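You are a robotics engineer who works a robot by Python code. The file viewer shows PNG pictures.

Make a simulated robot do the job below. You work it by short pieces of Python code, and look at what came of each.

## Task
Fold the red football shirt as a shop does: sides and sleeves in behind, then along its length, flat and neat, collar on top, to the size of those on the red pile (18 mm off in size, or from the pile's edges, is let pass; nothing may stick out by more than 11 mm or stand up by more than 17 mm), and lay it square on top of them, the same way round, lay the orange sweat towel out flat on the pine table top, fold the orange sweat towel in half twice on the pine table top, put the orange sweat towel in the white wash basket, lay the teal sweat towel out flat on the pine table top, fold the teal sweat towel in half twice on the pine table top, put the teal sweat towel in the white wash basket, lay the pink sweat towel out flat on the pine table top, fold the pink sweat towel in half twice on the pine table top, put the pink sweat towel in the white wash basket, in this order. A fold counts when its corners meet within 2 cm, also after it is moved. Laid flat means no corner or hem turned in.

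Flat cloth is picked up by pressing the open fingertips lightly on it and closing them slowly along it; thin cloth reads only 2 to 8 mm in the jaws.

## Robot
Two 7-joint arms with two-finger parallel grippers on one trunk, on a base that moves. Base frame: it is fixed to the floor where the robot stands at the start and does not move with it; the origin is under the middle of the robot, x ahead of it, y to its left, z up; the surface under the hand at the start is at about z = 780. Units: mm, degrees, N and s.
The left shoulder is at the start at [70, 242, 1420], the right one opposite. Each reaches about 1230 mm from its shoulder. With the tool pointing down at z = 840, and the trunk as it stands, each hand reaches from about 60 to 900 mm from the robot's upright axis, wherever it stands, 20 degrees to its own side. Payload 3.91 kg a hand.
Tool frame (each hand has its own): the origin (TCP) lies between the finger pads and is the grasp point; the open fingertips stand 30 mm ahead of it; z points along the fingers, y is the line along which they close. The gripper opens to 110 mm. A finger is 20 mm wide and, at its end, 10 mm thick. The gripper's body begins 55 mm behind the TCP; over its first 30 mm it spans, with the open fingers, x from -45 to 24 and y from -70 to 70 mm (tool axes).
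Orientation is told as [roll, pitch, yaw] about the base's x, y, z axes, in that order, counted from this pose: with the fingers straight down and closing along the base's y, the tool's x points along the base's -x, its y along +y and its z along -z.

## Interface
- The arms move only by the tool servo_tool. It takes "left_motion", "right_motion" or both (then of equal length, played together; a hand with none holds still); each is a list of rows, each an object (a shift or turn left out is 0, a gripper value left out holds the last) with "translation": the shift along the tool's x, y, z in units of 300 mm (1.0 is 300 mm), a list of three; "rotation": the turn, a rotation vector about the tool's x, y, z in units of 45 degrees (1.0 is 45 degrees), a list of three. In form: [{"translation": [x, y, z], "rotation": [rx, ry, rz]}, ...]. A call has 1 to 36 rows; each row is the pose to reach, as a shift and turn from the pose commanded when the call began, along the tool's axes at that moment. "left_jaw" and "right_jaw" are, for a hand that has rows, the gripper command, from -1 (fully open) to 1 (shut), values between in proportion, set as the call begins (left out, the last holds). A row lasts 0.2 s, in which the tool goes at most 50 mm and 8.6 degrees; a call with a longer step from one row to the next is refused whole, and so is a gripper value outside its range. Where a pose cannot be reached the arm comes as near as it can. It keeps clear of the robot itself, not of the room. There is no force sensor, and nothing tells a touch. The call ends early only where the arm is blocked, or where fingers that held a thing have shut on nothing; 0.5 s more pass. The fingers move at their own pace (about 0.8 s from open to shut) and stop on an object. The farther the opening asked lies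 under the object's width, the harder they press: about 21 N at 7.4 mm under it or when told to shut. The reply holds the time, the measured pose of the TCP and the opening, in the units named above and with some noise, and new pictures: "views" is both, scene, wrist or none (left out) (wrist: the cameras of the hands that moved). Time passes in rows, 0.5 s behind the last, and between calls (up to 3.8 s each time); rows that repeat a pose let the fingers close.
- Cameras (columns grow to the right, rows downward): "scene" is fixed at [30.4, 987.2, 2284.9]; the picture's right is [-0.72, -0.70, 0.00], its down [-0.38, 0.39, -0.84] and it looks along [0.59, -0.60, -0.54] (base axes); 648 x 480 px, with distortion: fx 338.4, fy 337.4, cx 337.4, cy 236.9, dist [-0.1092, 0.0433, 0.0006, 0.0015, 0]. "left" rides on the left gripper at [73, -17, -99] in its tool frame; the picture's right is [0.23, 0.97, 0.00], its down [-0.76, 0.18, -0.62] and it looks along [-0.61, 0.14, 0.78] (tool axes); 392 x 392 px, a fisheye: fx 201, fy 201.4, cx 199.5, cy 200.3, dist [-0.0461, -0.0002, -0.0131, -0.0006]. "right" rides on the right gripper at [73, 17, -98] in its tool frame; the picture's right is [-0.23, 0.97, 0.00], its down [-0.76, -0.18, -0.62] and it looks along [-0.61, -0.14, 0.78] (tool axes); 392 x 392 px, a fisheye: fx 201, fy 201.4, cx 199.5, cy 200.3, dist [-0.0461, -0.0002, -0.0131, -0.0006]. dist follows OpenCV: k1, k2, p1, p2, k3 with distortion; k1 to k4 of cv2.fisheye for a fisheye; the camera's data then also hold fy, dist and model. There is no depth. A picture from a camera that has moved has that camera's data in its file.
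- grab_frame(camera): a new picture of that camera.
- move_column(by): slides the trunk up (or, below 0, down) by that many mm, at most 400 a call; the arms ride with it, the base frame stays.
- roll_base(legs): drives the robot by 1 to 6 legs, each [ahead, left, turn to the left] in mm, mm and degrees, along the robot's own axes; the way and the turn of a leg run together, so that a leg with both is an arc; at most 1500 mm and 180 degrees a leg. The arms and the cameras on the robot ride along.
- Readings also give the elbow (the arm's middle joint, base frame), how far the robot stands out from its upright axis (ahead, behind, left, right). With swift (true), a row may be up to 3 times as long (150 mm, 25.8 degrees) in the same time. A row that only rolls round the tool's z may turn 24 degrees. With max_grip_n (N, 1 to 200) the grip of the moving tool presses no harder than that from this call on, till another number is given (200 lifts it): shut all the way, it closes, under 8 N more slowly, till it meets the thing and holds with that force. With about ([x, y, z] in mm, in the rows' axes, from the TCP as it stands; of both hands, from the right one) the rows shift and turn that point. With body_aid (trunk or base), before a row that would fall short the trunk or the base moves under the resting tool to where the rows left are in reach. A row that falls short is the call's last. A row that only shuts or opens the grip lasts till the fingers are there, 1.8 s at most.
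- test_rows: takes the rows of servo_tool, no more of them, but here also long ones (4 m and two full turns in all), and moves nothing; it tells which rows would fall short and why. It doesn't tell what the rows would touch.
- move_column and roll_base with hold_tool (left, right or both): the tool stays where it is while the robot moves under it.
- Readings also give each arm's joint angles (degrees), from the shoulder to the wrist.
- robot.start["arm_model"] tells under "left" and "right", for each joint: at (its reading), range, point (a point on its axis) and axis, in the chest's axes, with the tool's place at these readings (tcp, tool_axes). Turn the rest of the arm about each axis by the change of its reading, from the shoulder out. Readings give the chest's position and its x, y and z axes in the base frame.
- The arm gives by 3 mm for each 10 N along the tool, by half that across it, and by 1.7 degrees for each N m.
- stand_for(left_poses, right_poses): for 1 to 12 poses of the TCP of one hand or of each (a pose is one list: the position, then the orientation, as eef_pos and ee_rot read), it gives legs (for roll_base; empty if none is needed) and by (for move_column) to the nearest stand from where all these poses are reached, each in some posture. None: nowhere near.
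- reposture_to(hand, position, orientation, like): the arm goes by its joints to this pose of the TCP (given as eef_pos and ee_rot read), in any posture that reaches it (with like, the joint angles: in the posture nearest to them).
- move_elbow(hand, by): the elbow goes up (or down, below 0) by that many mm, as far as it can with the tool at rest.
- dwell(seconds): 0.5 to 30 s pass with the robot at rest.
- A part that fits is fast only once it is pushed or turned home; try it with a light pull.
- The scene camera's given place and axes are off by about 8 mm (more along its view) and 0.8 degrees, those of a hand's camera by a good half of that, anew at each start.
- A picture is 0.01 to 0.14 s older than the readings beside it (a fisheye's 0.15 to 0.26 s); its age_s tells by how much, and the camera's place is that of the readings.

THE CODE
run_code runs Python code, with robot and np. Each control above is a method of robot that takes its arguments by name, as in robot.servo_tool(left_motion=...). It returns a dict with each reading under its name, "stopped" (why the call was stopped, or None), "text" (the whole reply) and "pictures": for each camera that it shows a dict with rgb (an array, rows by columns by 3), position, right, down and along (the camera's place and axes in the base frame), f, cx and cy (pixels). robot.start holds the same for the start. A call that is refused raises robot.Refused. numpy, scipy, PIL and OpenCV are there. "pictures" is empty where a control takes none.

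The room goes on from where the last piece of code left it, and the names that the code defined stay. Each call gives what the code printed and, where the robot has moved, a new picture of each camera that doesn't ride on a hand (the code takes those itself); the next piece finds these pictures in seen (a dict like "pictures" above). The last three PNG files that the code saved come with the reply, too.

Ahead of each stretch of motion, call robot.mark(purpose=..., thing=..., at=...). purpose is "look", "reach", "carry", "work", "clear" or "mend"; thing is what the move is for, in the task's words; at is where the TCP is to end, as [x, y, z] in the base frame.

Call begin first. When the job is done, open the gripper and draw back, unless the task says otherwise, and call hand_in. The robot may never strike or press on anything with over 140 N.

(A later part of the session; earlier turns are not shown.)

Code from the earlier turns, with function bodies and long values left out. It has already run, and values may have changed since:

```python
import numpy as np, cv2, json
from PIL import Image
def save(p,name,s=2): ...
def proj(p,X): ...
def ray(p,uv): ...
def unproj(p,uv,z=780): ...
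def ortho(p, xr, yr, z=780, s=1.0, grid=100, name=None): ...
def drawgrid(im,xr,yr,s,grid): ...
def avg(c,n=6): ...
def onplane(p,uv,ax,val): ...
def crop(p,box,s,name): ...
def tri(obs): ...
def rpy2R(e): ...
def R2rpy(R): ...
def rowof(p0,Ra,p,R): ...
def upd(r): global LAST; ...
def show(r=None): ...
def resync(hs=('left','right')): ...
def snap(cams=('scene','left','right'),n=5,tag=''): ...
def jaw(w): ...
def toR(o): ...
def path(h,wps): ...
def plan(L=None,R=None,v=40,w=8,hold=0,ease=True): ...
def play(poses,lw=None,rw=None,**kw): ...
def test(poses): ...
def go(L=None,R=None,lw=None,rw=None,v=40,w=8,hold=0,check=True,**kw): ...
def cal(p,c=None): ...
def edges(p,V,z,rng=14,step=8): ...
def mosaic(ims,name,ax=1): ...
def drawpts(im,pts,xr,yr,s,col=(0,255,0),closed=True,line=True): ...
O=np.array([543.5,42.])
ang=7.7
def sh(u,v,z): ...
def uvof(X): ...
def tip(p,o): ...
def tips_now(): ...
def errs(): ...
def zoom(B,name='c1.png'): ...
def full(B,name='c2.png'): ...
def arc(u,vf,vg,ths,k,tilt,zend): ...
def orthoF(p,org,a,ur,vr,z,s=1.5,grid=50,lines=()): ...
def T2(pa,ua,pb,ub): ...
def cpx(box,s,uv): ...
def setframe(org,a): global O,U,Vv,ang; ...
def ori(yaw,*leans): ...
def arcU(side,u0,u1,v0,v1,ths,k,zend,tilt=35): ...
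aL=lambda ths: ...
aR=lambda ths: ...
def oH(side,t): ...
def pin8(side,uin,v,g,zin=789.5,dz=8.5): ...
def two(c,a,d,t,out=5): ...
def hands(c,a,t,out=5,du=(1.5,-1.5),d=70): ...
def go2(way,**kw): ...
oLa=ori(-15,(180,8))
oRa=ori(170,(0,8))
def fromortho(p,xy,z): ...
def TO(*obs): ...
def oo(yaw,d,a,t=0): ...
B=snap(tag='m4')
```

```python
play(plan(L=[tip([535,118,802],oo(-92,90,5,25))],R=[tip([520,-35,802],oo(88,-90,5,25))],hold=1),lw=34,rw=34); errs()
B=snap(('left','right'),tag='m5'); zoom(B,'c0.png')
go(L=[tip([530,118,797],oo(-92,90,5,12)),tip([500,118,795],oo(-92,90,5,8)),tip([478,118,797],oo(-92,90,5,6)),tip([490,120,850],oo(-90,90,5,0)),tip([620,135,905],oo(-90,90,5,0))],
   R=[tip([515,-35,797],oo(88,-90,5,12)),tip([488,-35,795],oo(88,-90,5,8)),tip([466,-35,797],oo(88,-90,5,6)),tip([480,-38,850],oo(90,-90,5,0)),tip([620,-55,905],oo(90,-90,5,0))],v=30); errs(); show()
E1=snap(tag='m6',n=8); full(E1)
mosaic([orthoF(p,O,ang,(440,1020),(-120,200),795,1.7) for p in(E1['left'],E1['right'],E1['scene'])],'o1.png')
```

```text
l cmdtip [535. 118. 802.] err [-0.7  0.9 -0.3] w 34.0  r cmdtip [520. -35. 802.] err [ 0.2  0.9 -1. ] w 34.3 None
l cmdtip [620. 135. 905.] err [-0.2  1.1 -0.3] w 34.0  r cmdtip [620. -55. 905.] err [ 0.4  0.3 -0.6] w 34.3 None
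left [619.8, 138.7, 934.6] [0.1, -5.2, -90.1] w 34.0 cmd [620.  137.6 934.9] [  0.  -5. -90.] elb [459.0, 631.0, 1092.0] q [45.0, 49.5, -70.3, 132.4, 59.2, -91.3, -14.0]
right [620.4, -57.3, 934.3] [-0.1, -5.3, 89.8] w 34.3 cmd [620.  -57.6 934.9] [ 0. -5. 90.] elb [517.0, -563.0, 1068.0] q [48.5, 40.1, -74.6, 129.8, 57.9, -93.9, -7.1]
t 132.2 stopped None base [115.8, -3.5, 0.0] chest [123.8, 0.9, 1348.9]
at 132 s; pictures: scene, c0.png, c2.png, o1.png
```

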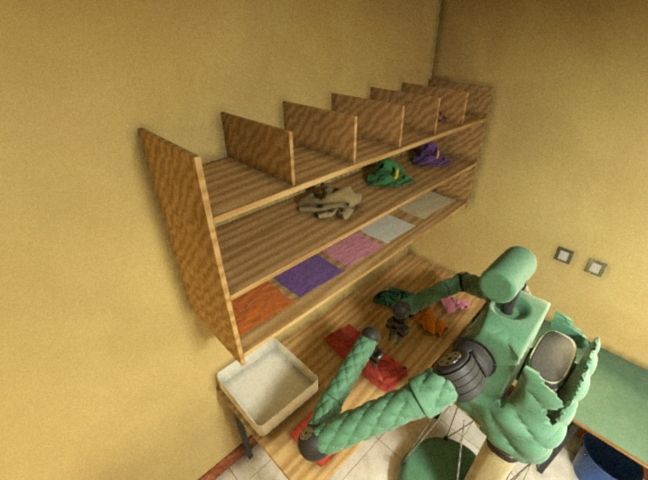

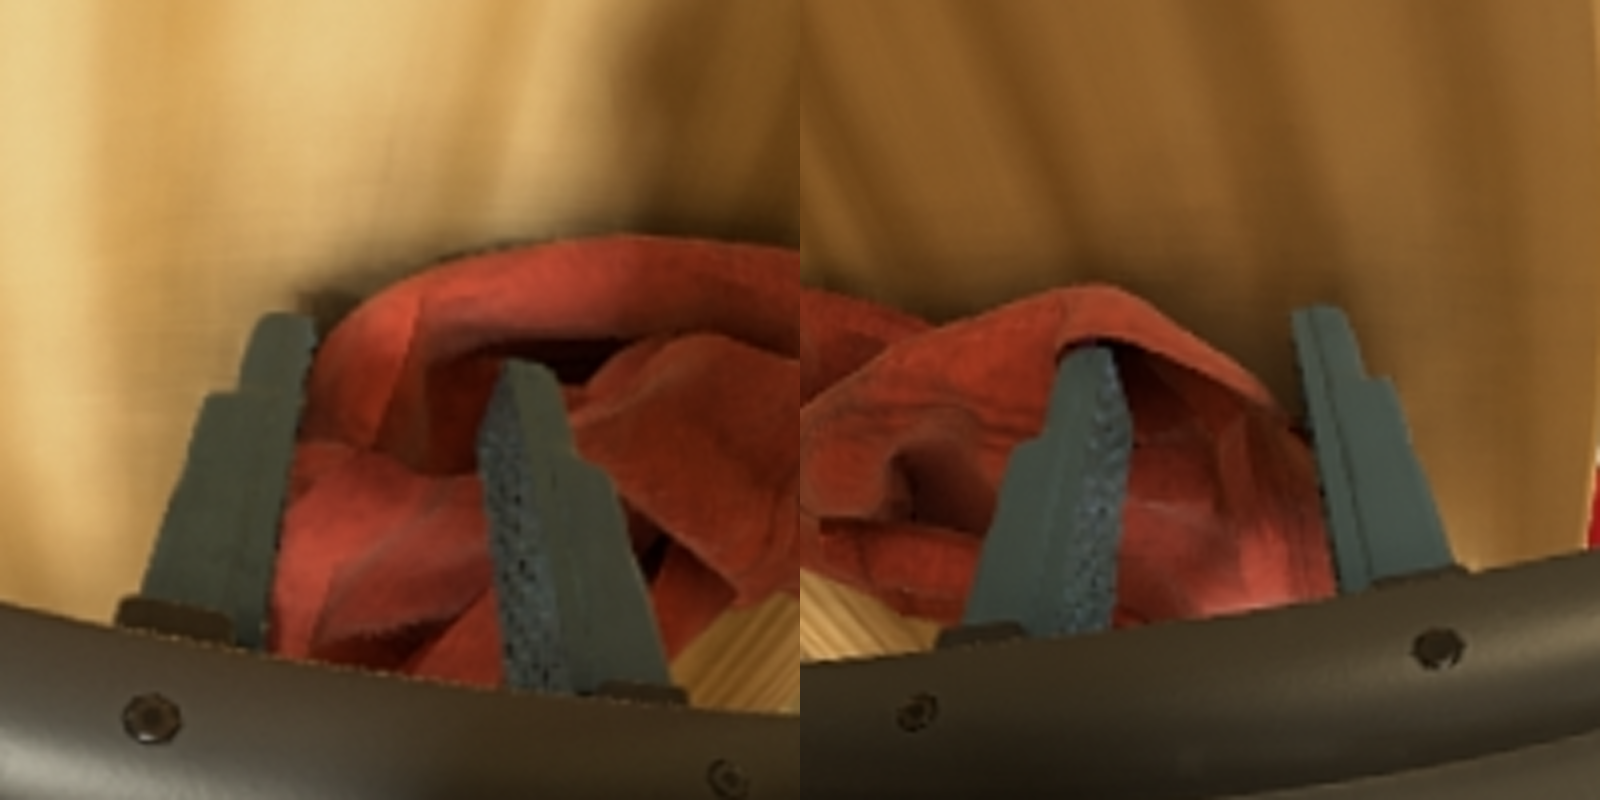

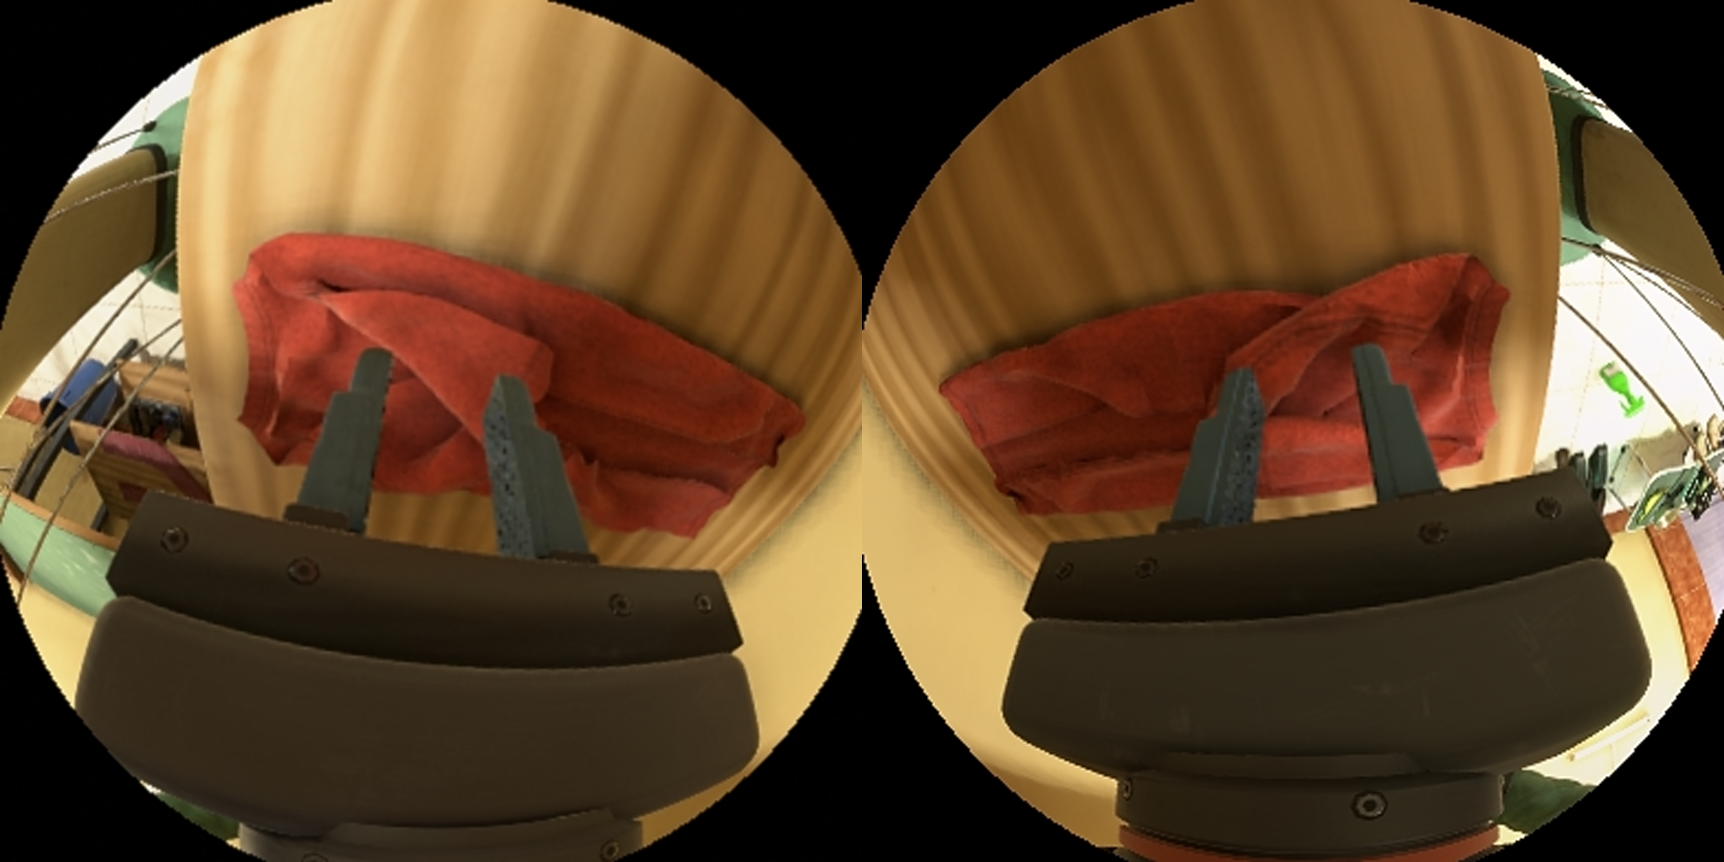

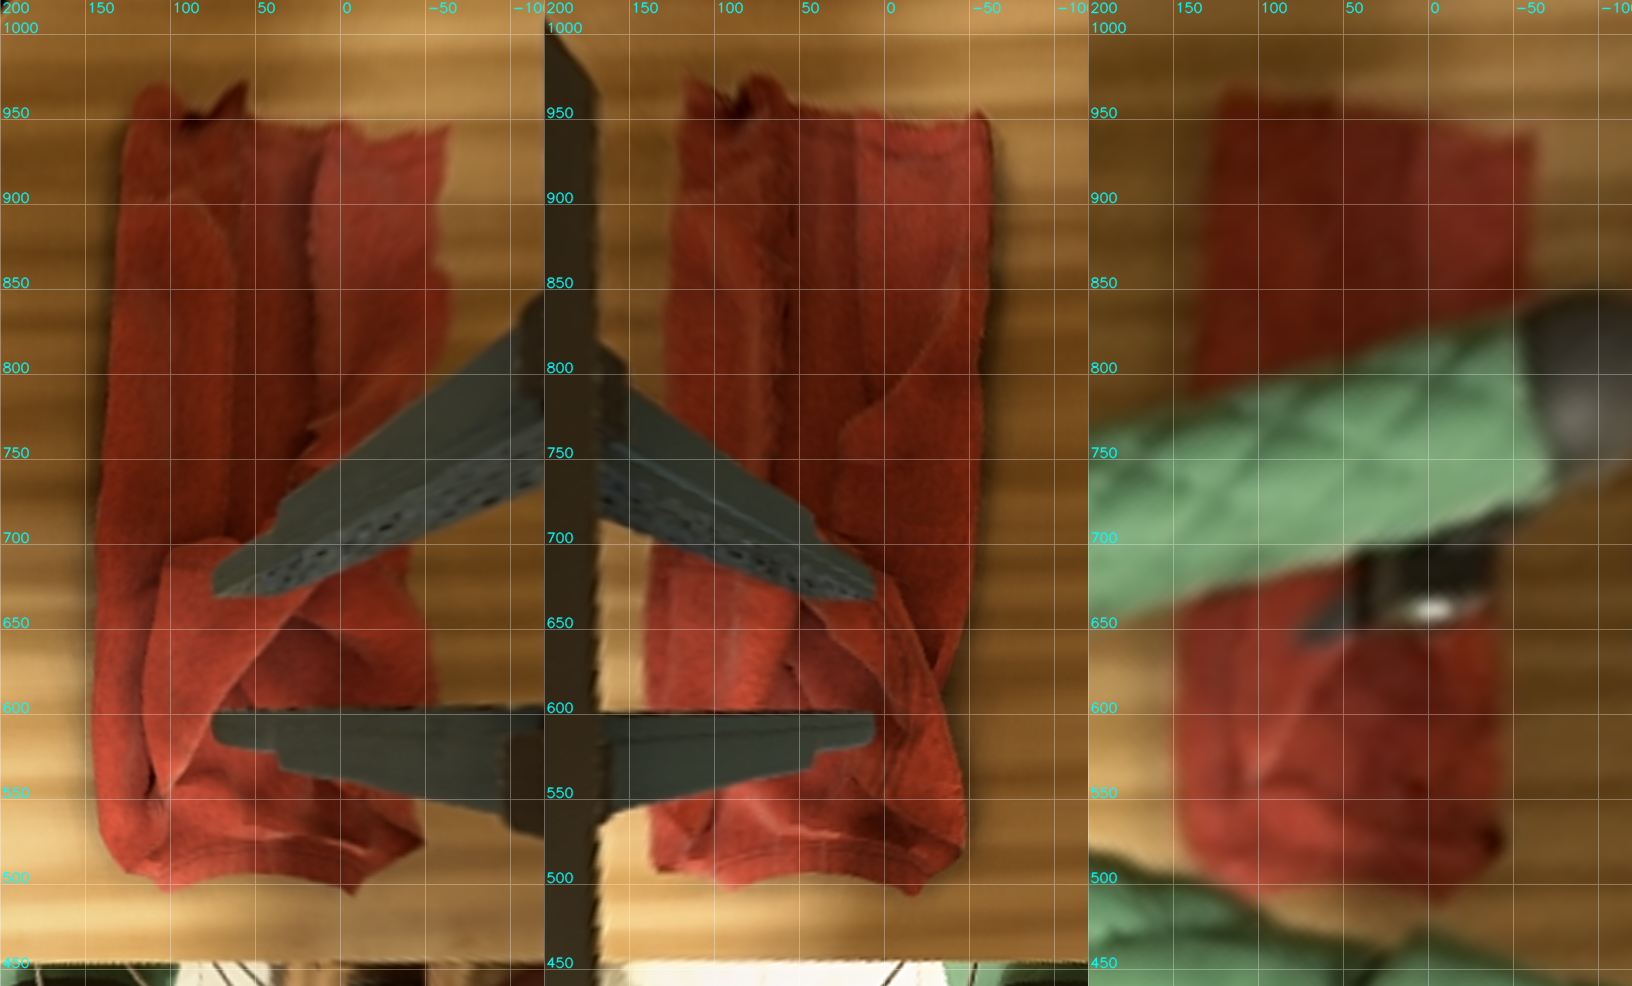

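```python
def enh(p,box,s,name,g=1.0):
    im=p['rgb'][box[1]:box[3],box[0]:box[2]].astype(np.float32)
    im=cv2.resize(im,None,fx=s,fy=s,interpolation=cv2.INTER_CUBIC)
    bl=cv2.GaussianBlur(im,(0,0),s*3); im=im+g*(im-bl)
    im=np.clip(im*(215/np.percentile(im.max(2),97)),0,255).astype(np.uint8)
    if name: Image.fromarray(im).save(name)
    return im
E1=snap(tag='m6b',n=16)
enh(E1['left'],(95,95,285,240),8,'c1.png'); enh(E1['right'],(120,105,305,235),8,'c2.png'); enh(E1['scene'],(318,318,418,398),10,'c3.png');
```

```text
at 132 s; pictures: c1.png, c2.png, c3.png
```

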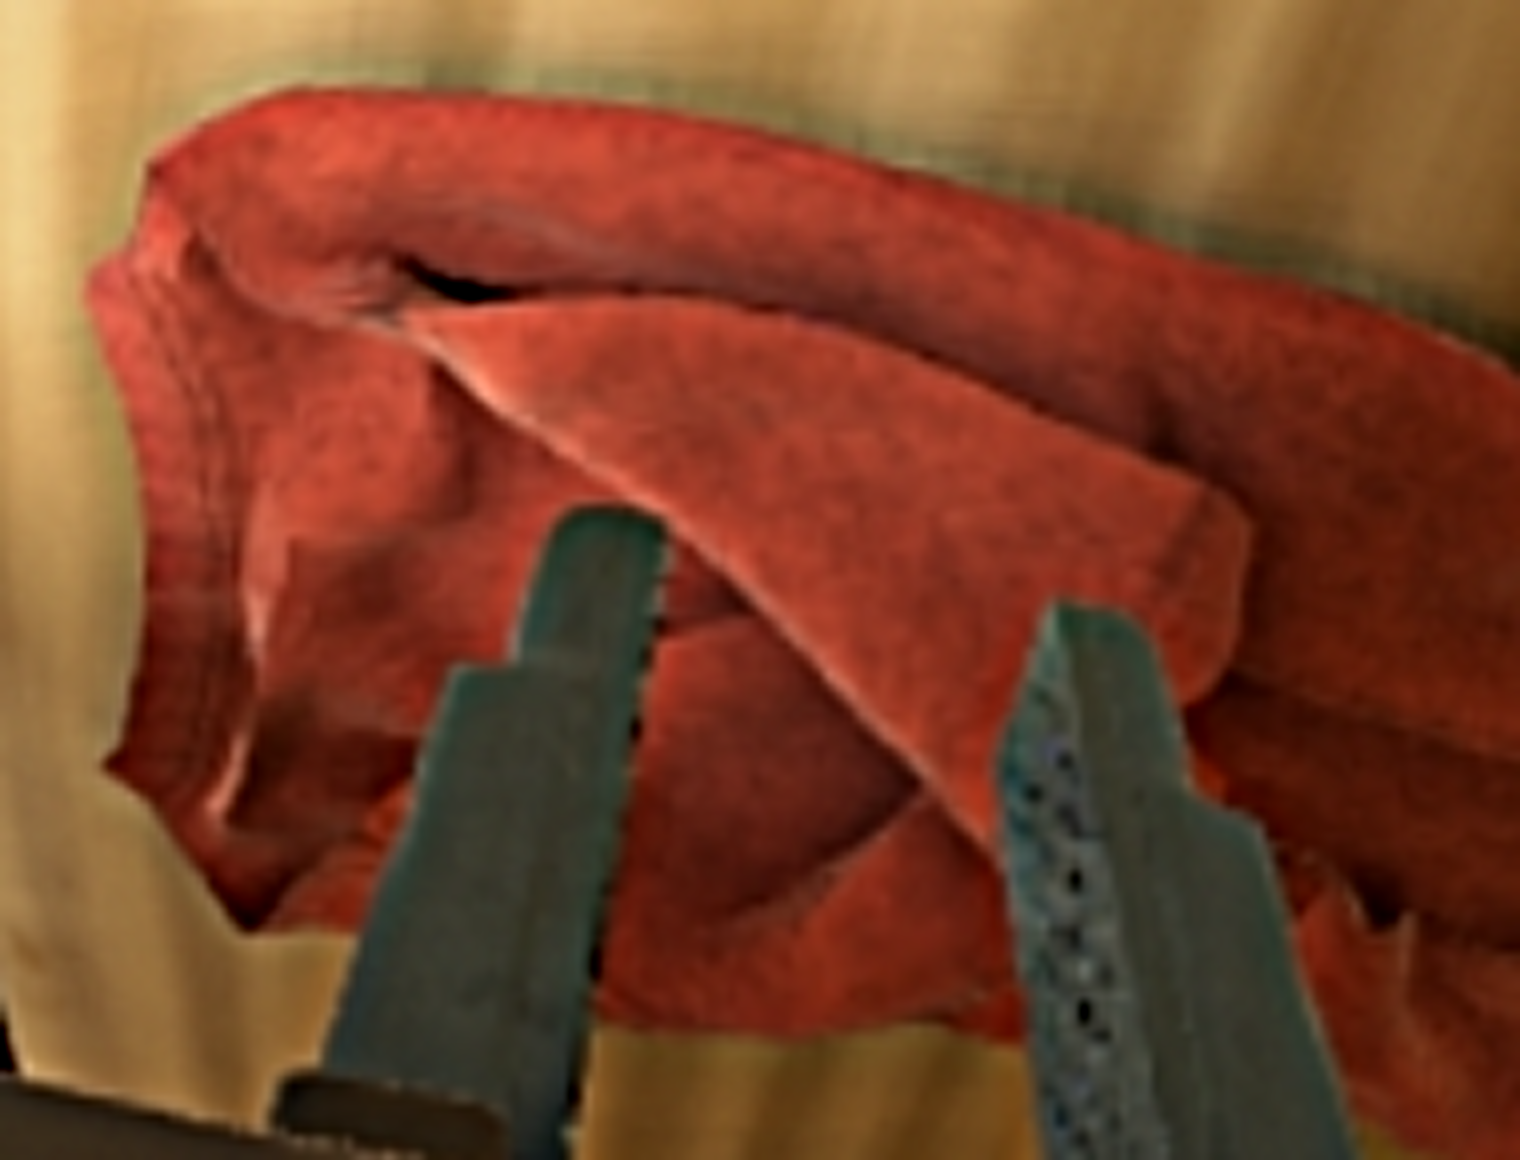

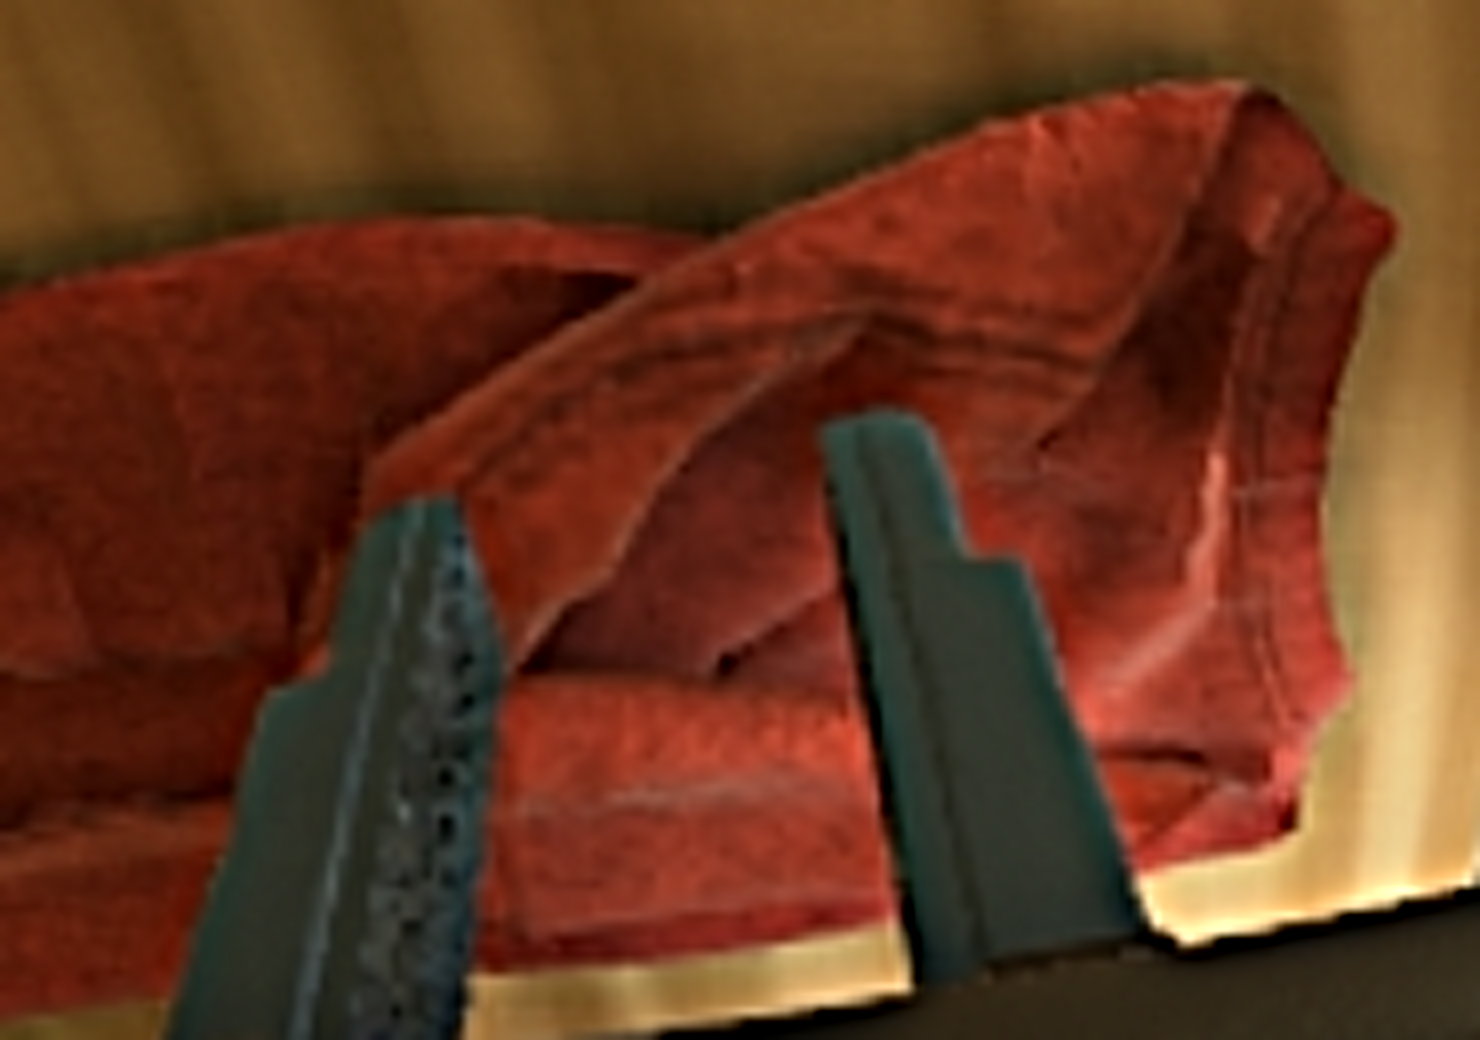

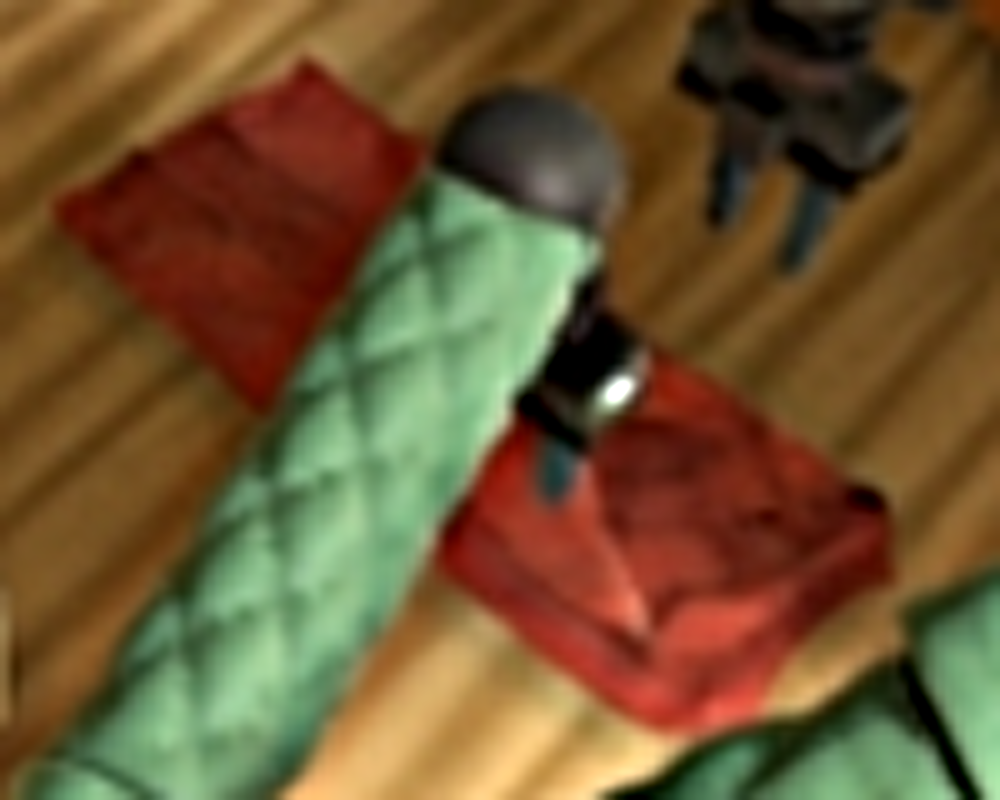

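```python
robot.mark(purpose='mend',thing='red football shirt',at=[685,25,835])
go(L=[tip([650,100,900],ori(-30)),tip([672,40,875],ori(30))],R=[tip([630,-110,905],ori(45)),tip([640,-150,900],ori(0))],v=35,w=8.5); errs(); show()
E2=snap(tag='m7',n=10); full(E2)
mosaic([orthoF(p,O,ang,(470,790),(-90,190),812,2.8) for p in(E2['left'],E2['right'])],'o1.png')
```

```text
l cmdtip [672.  40. 875.] err [0.  0.9 0.2] w 34.0  r cmdtip [ 640. -150.  900.] err [ 0.3  0.1 -0.9] w 34.3 None
left [672.0, 40.9, 905.2] [-0.3, 0.1, 29.9] w 34.0 cmd [672.  40. 905.] [ 0.  0. 30.] elb [505.0, 508.0, 1004.0] q [41.1, 32.9, -65.9, 121.1, 51.8, -103.3, 104.5]
right [640.3, -149.9, 929.1] [0.2, 0.2, 0.3] w 34.3 cmd [ 640. -150.  930.] [0. 0. 0.] elb [438.0, -602.0, 1034.0] q [36.2, 45.0, -59.1, 129.6, 54.9, -102.5, 70.0]
t 136.5 stopped None base [115.8, -3.5, 0.0] chest [123.6, -1.1, 1348.9]
at 137 s; pictures: scene, c2.png, o1.png
```

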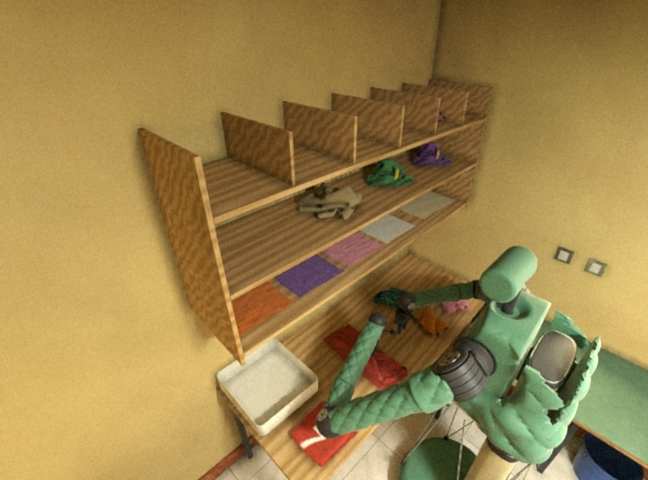

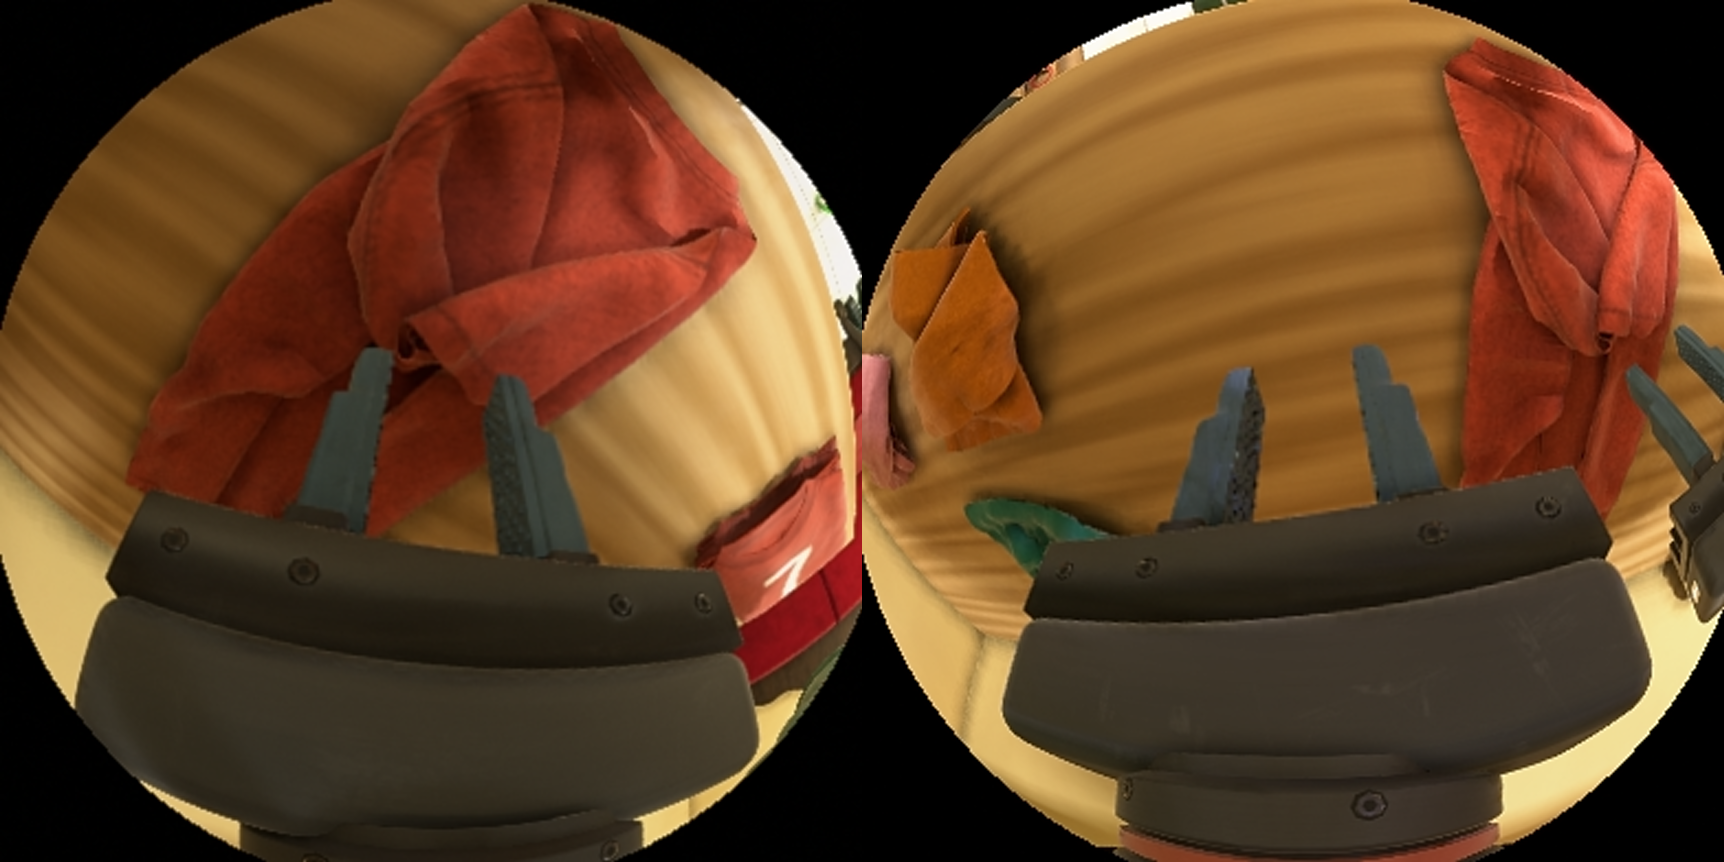

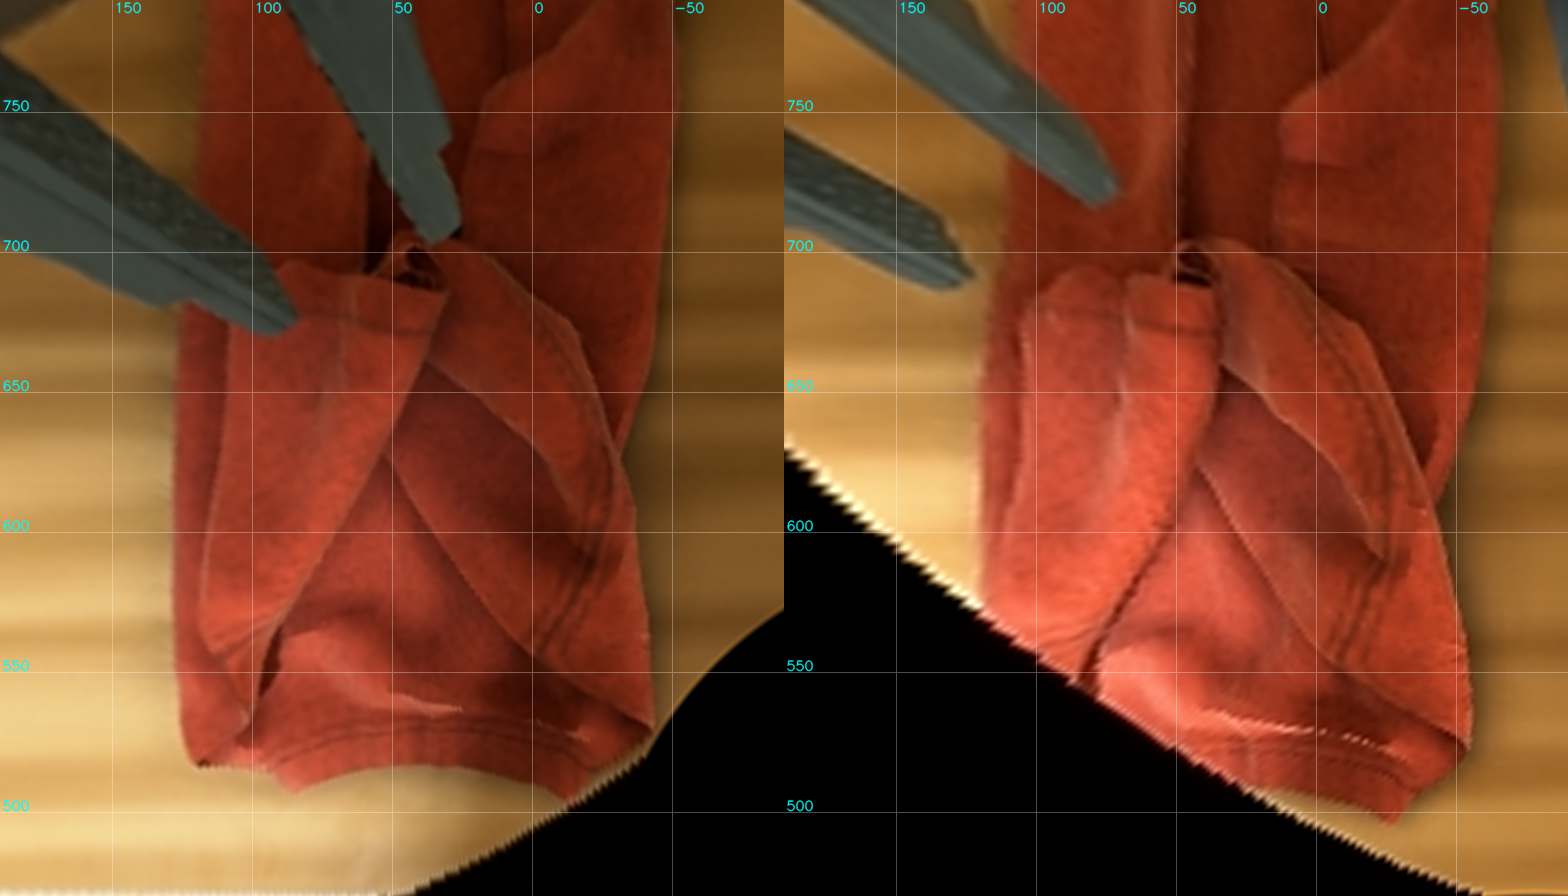

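```python
o1=ori(-20)
go(L=[tip([671,47,845],ori(-12)),tip([671,48,810],o1)],lw=38,v=22); errs()
B=snap(('left',),tag='m8'); enh(B['left'],(100,80,300,280),4,'c0.png')
play(plan(L=[tip([672,51,810],o1)]),lw=20); play(plan(L=[tip([673,54,810],o1)],hold=2),lw=0); errs()
go(L=[tip([665,62,860],o1)],v=20); errs()
B=snap(('left','right'),tag='m9'); full(B)
```

```text
l cmdtip [671.  48. 810.] err [-0.1  0.6 -0.1] w 37.8  r cmdtip [ 640. -150.  900.] err [ 0.   0.7 -0.3] w 34.3 None
l cmdtip [673.  54. 810.] err [-0.4  0.5 -0.2] w 4.1  r cmdtip [ 640. -150.  900.] err [-0.2  0.9 -0.2] w 34.3 None
l cmdtip [665.  62. 860.] err [-0.5  1.   0.3] w 4.1  r cmdtip [ 640. -150.  900.] err [-0.1  0.8 -0.2] w 34.3 None
at 141 s; pictures: scene, c0.png, c2.png
```

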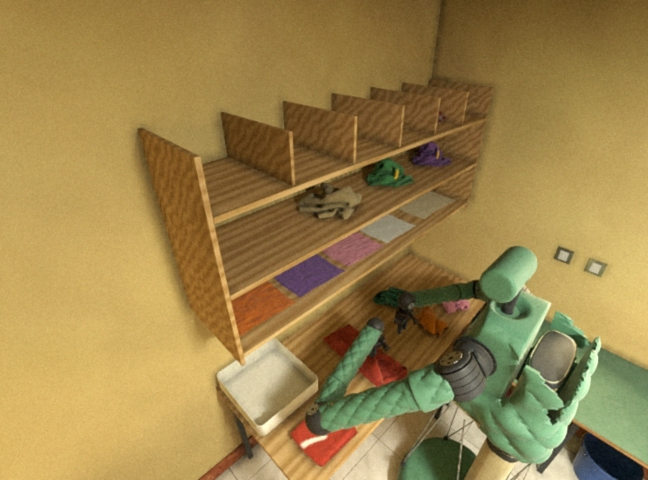

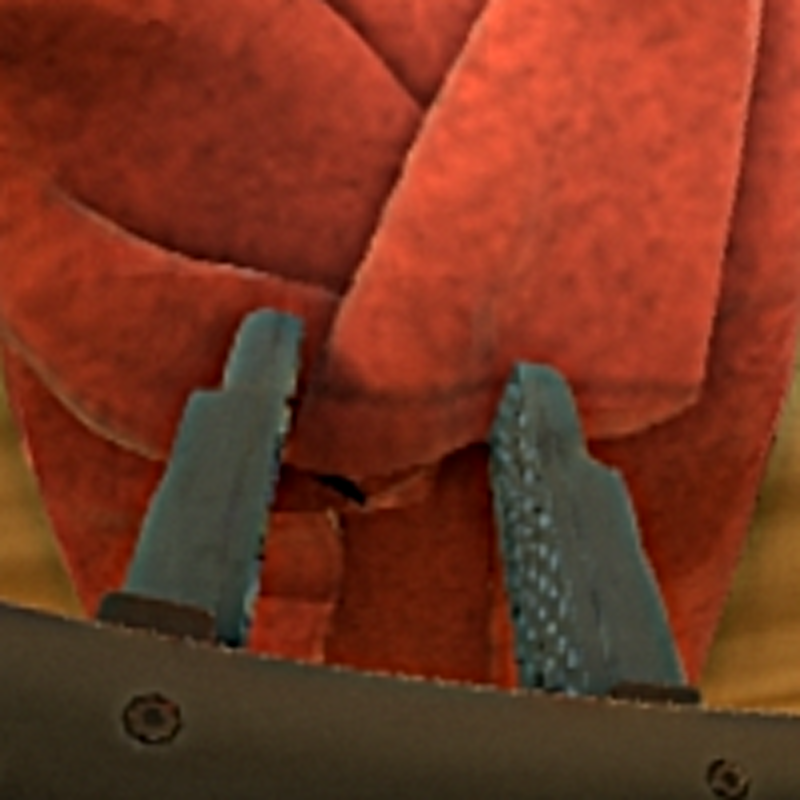

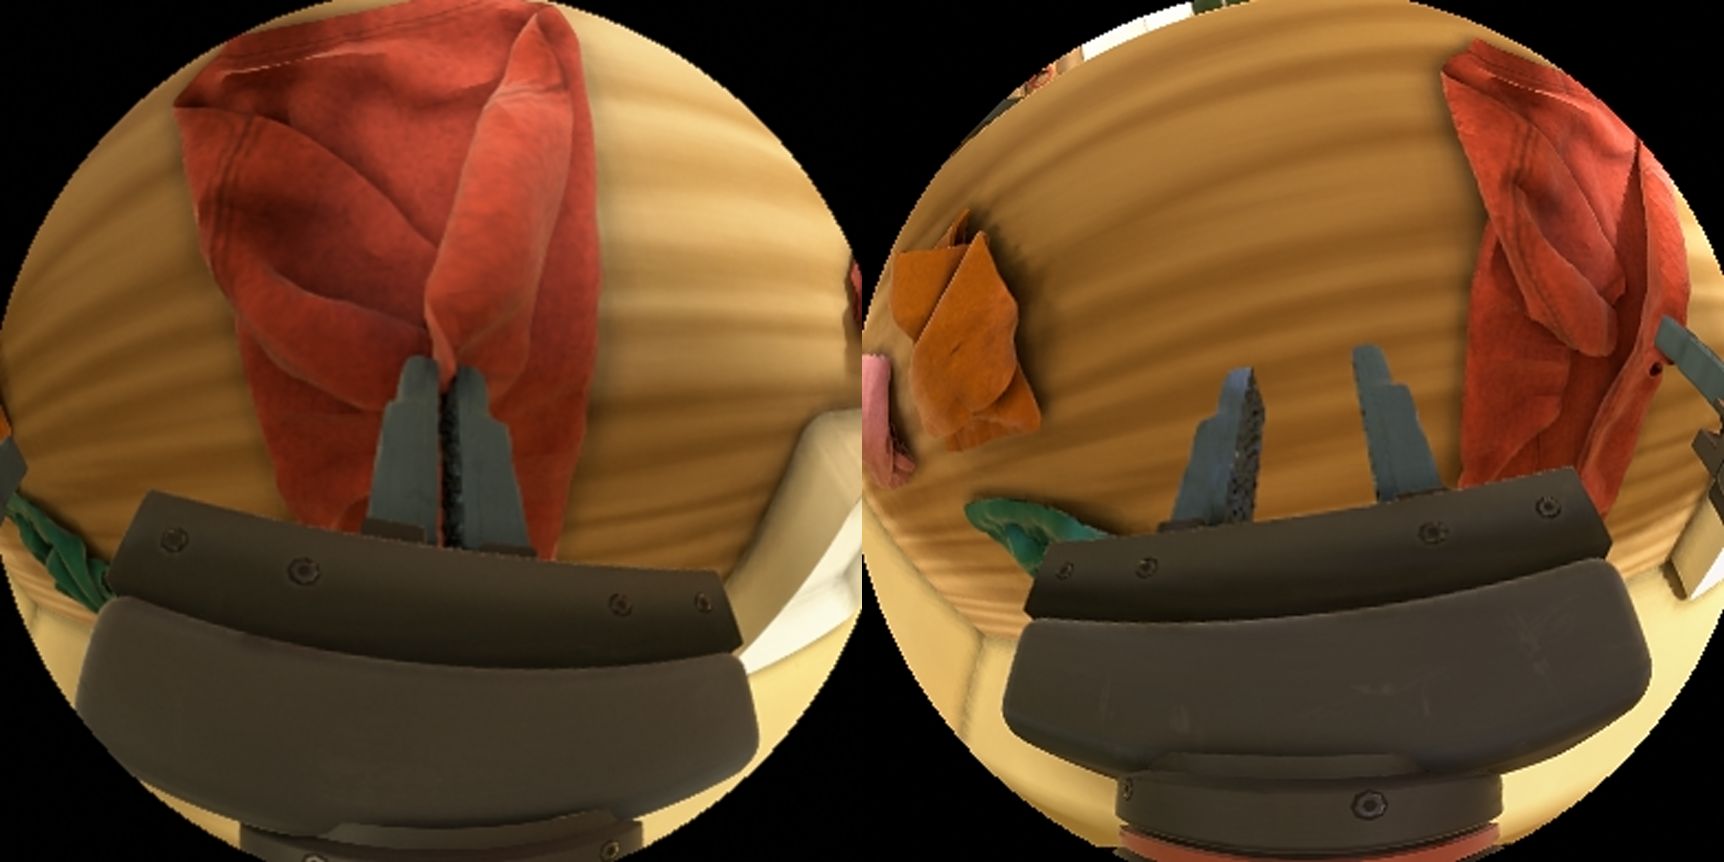

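```python
go(L=[tip([635,105,915],ori(-15)),tip([610,190,920],ori(-8)),tip([598,262,875],ori(0))],R=[tip([640,-110,900],ori(5)),tip([640,-40,890],ori(15)),tip([640,30,875],ori(20))],v=30); errs()
E3=snap(tag='m10',n=10); full(E3)
mosaic([orthoF(p,O,ang,(470,790),(-90,190),803,2.8) for p in(E3['left'],E3['right'])],'o1.png')
```

```text
l cmdtip [598. 262. 875.] err [ 0.3  1.6 -1. ] w 4.1  r cmdtip [640.  30. 875.] err [ 0.3  1.1 -0.7] w 34.3 None
at 144 s; pictures: scene, c2.png, o1.png
```

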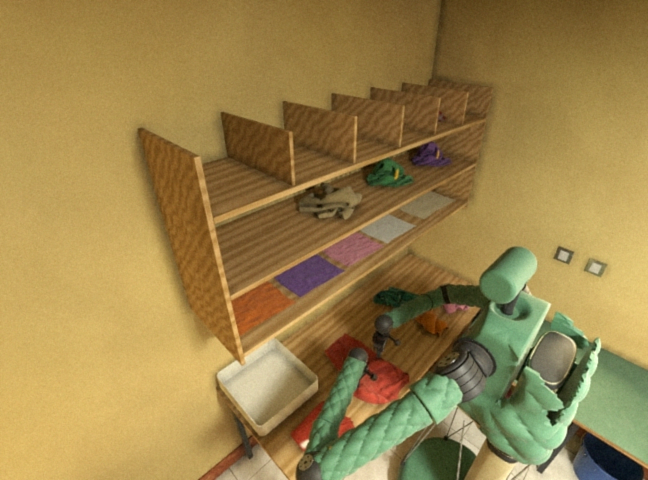

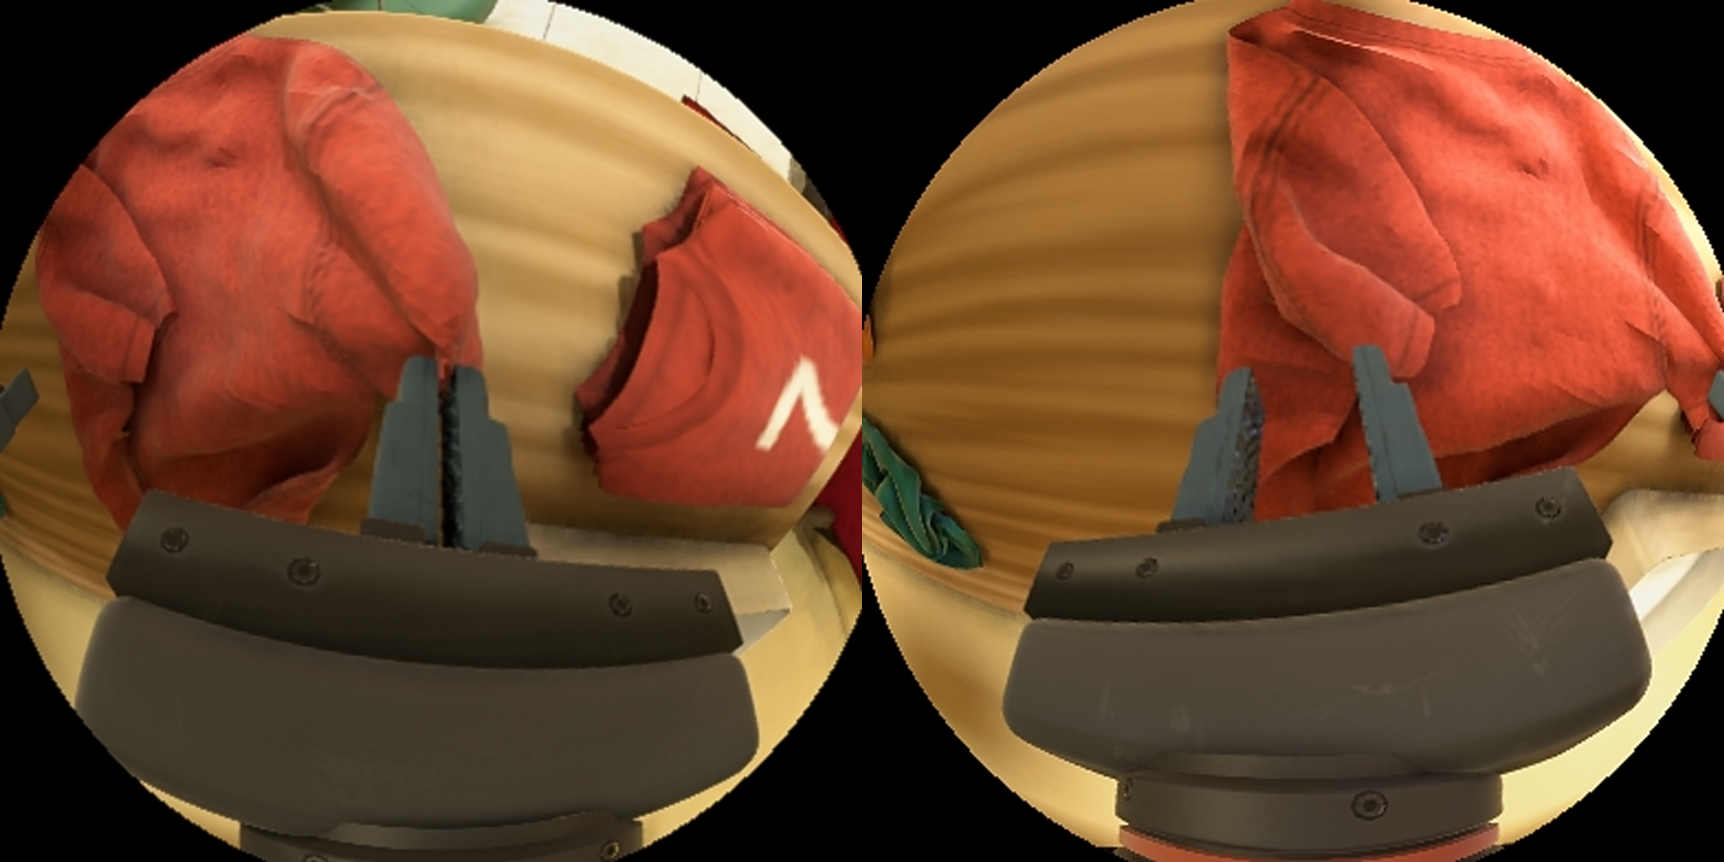

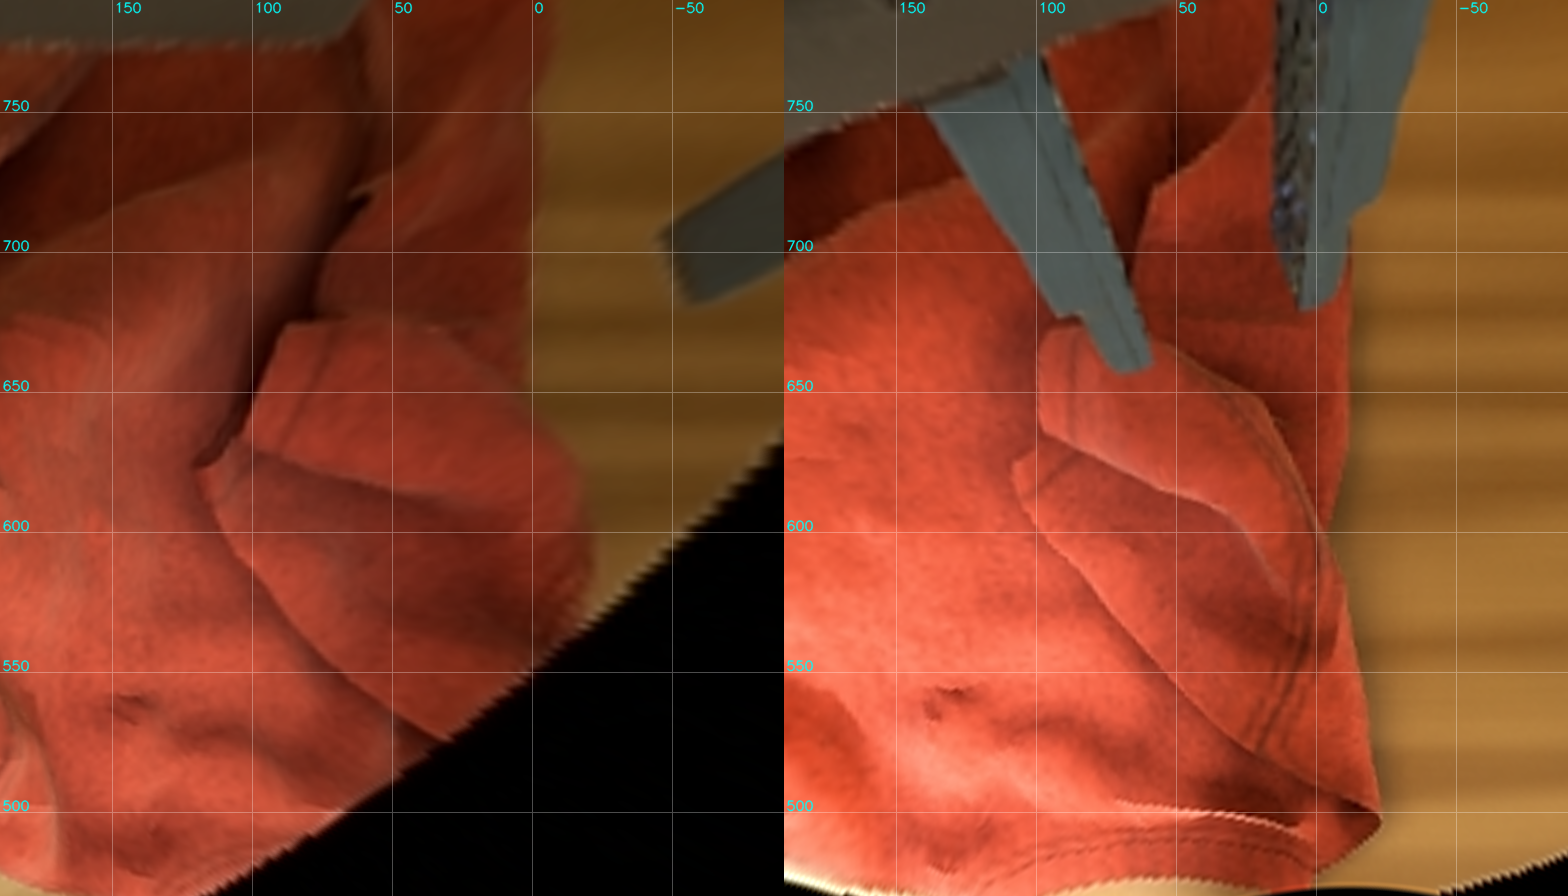

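```python
o2=ori(-30)
go(L=[tip([600,285,835],ori(0))],R=[tip([622,92,850],ori(-10)),tip([619,101,820],o2)],rw=38,v=25); errs()
B=snap(('right',),tag='m11'); enh(B['right'],(100,80,300,280),4,'c0.png')
print(TO((E3['left'],(622,120),803),(E3['right'],(623,108),803)))
im=orthoF(B['right'],O,ang,(540,700),(30,190),792,5,grid=20); Image.fromarray(im).save('o1.png')
```

```text
l cmdtip [600. 285. 835.] err [ 0.2  1.4 -0.4] w 4.1  r cmdtip [619. 101. 820.] err [ 0.4  1.  -0.8] w 38.3 None
(array([626.9, 112.8, 791.7]), np.float64(0.5))
at 147 s; pictures: scene, c0.png, o1.png
```

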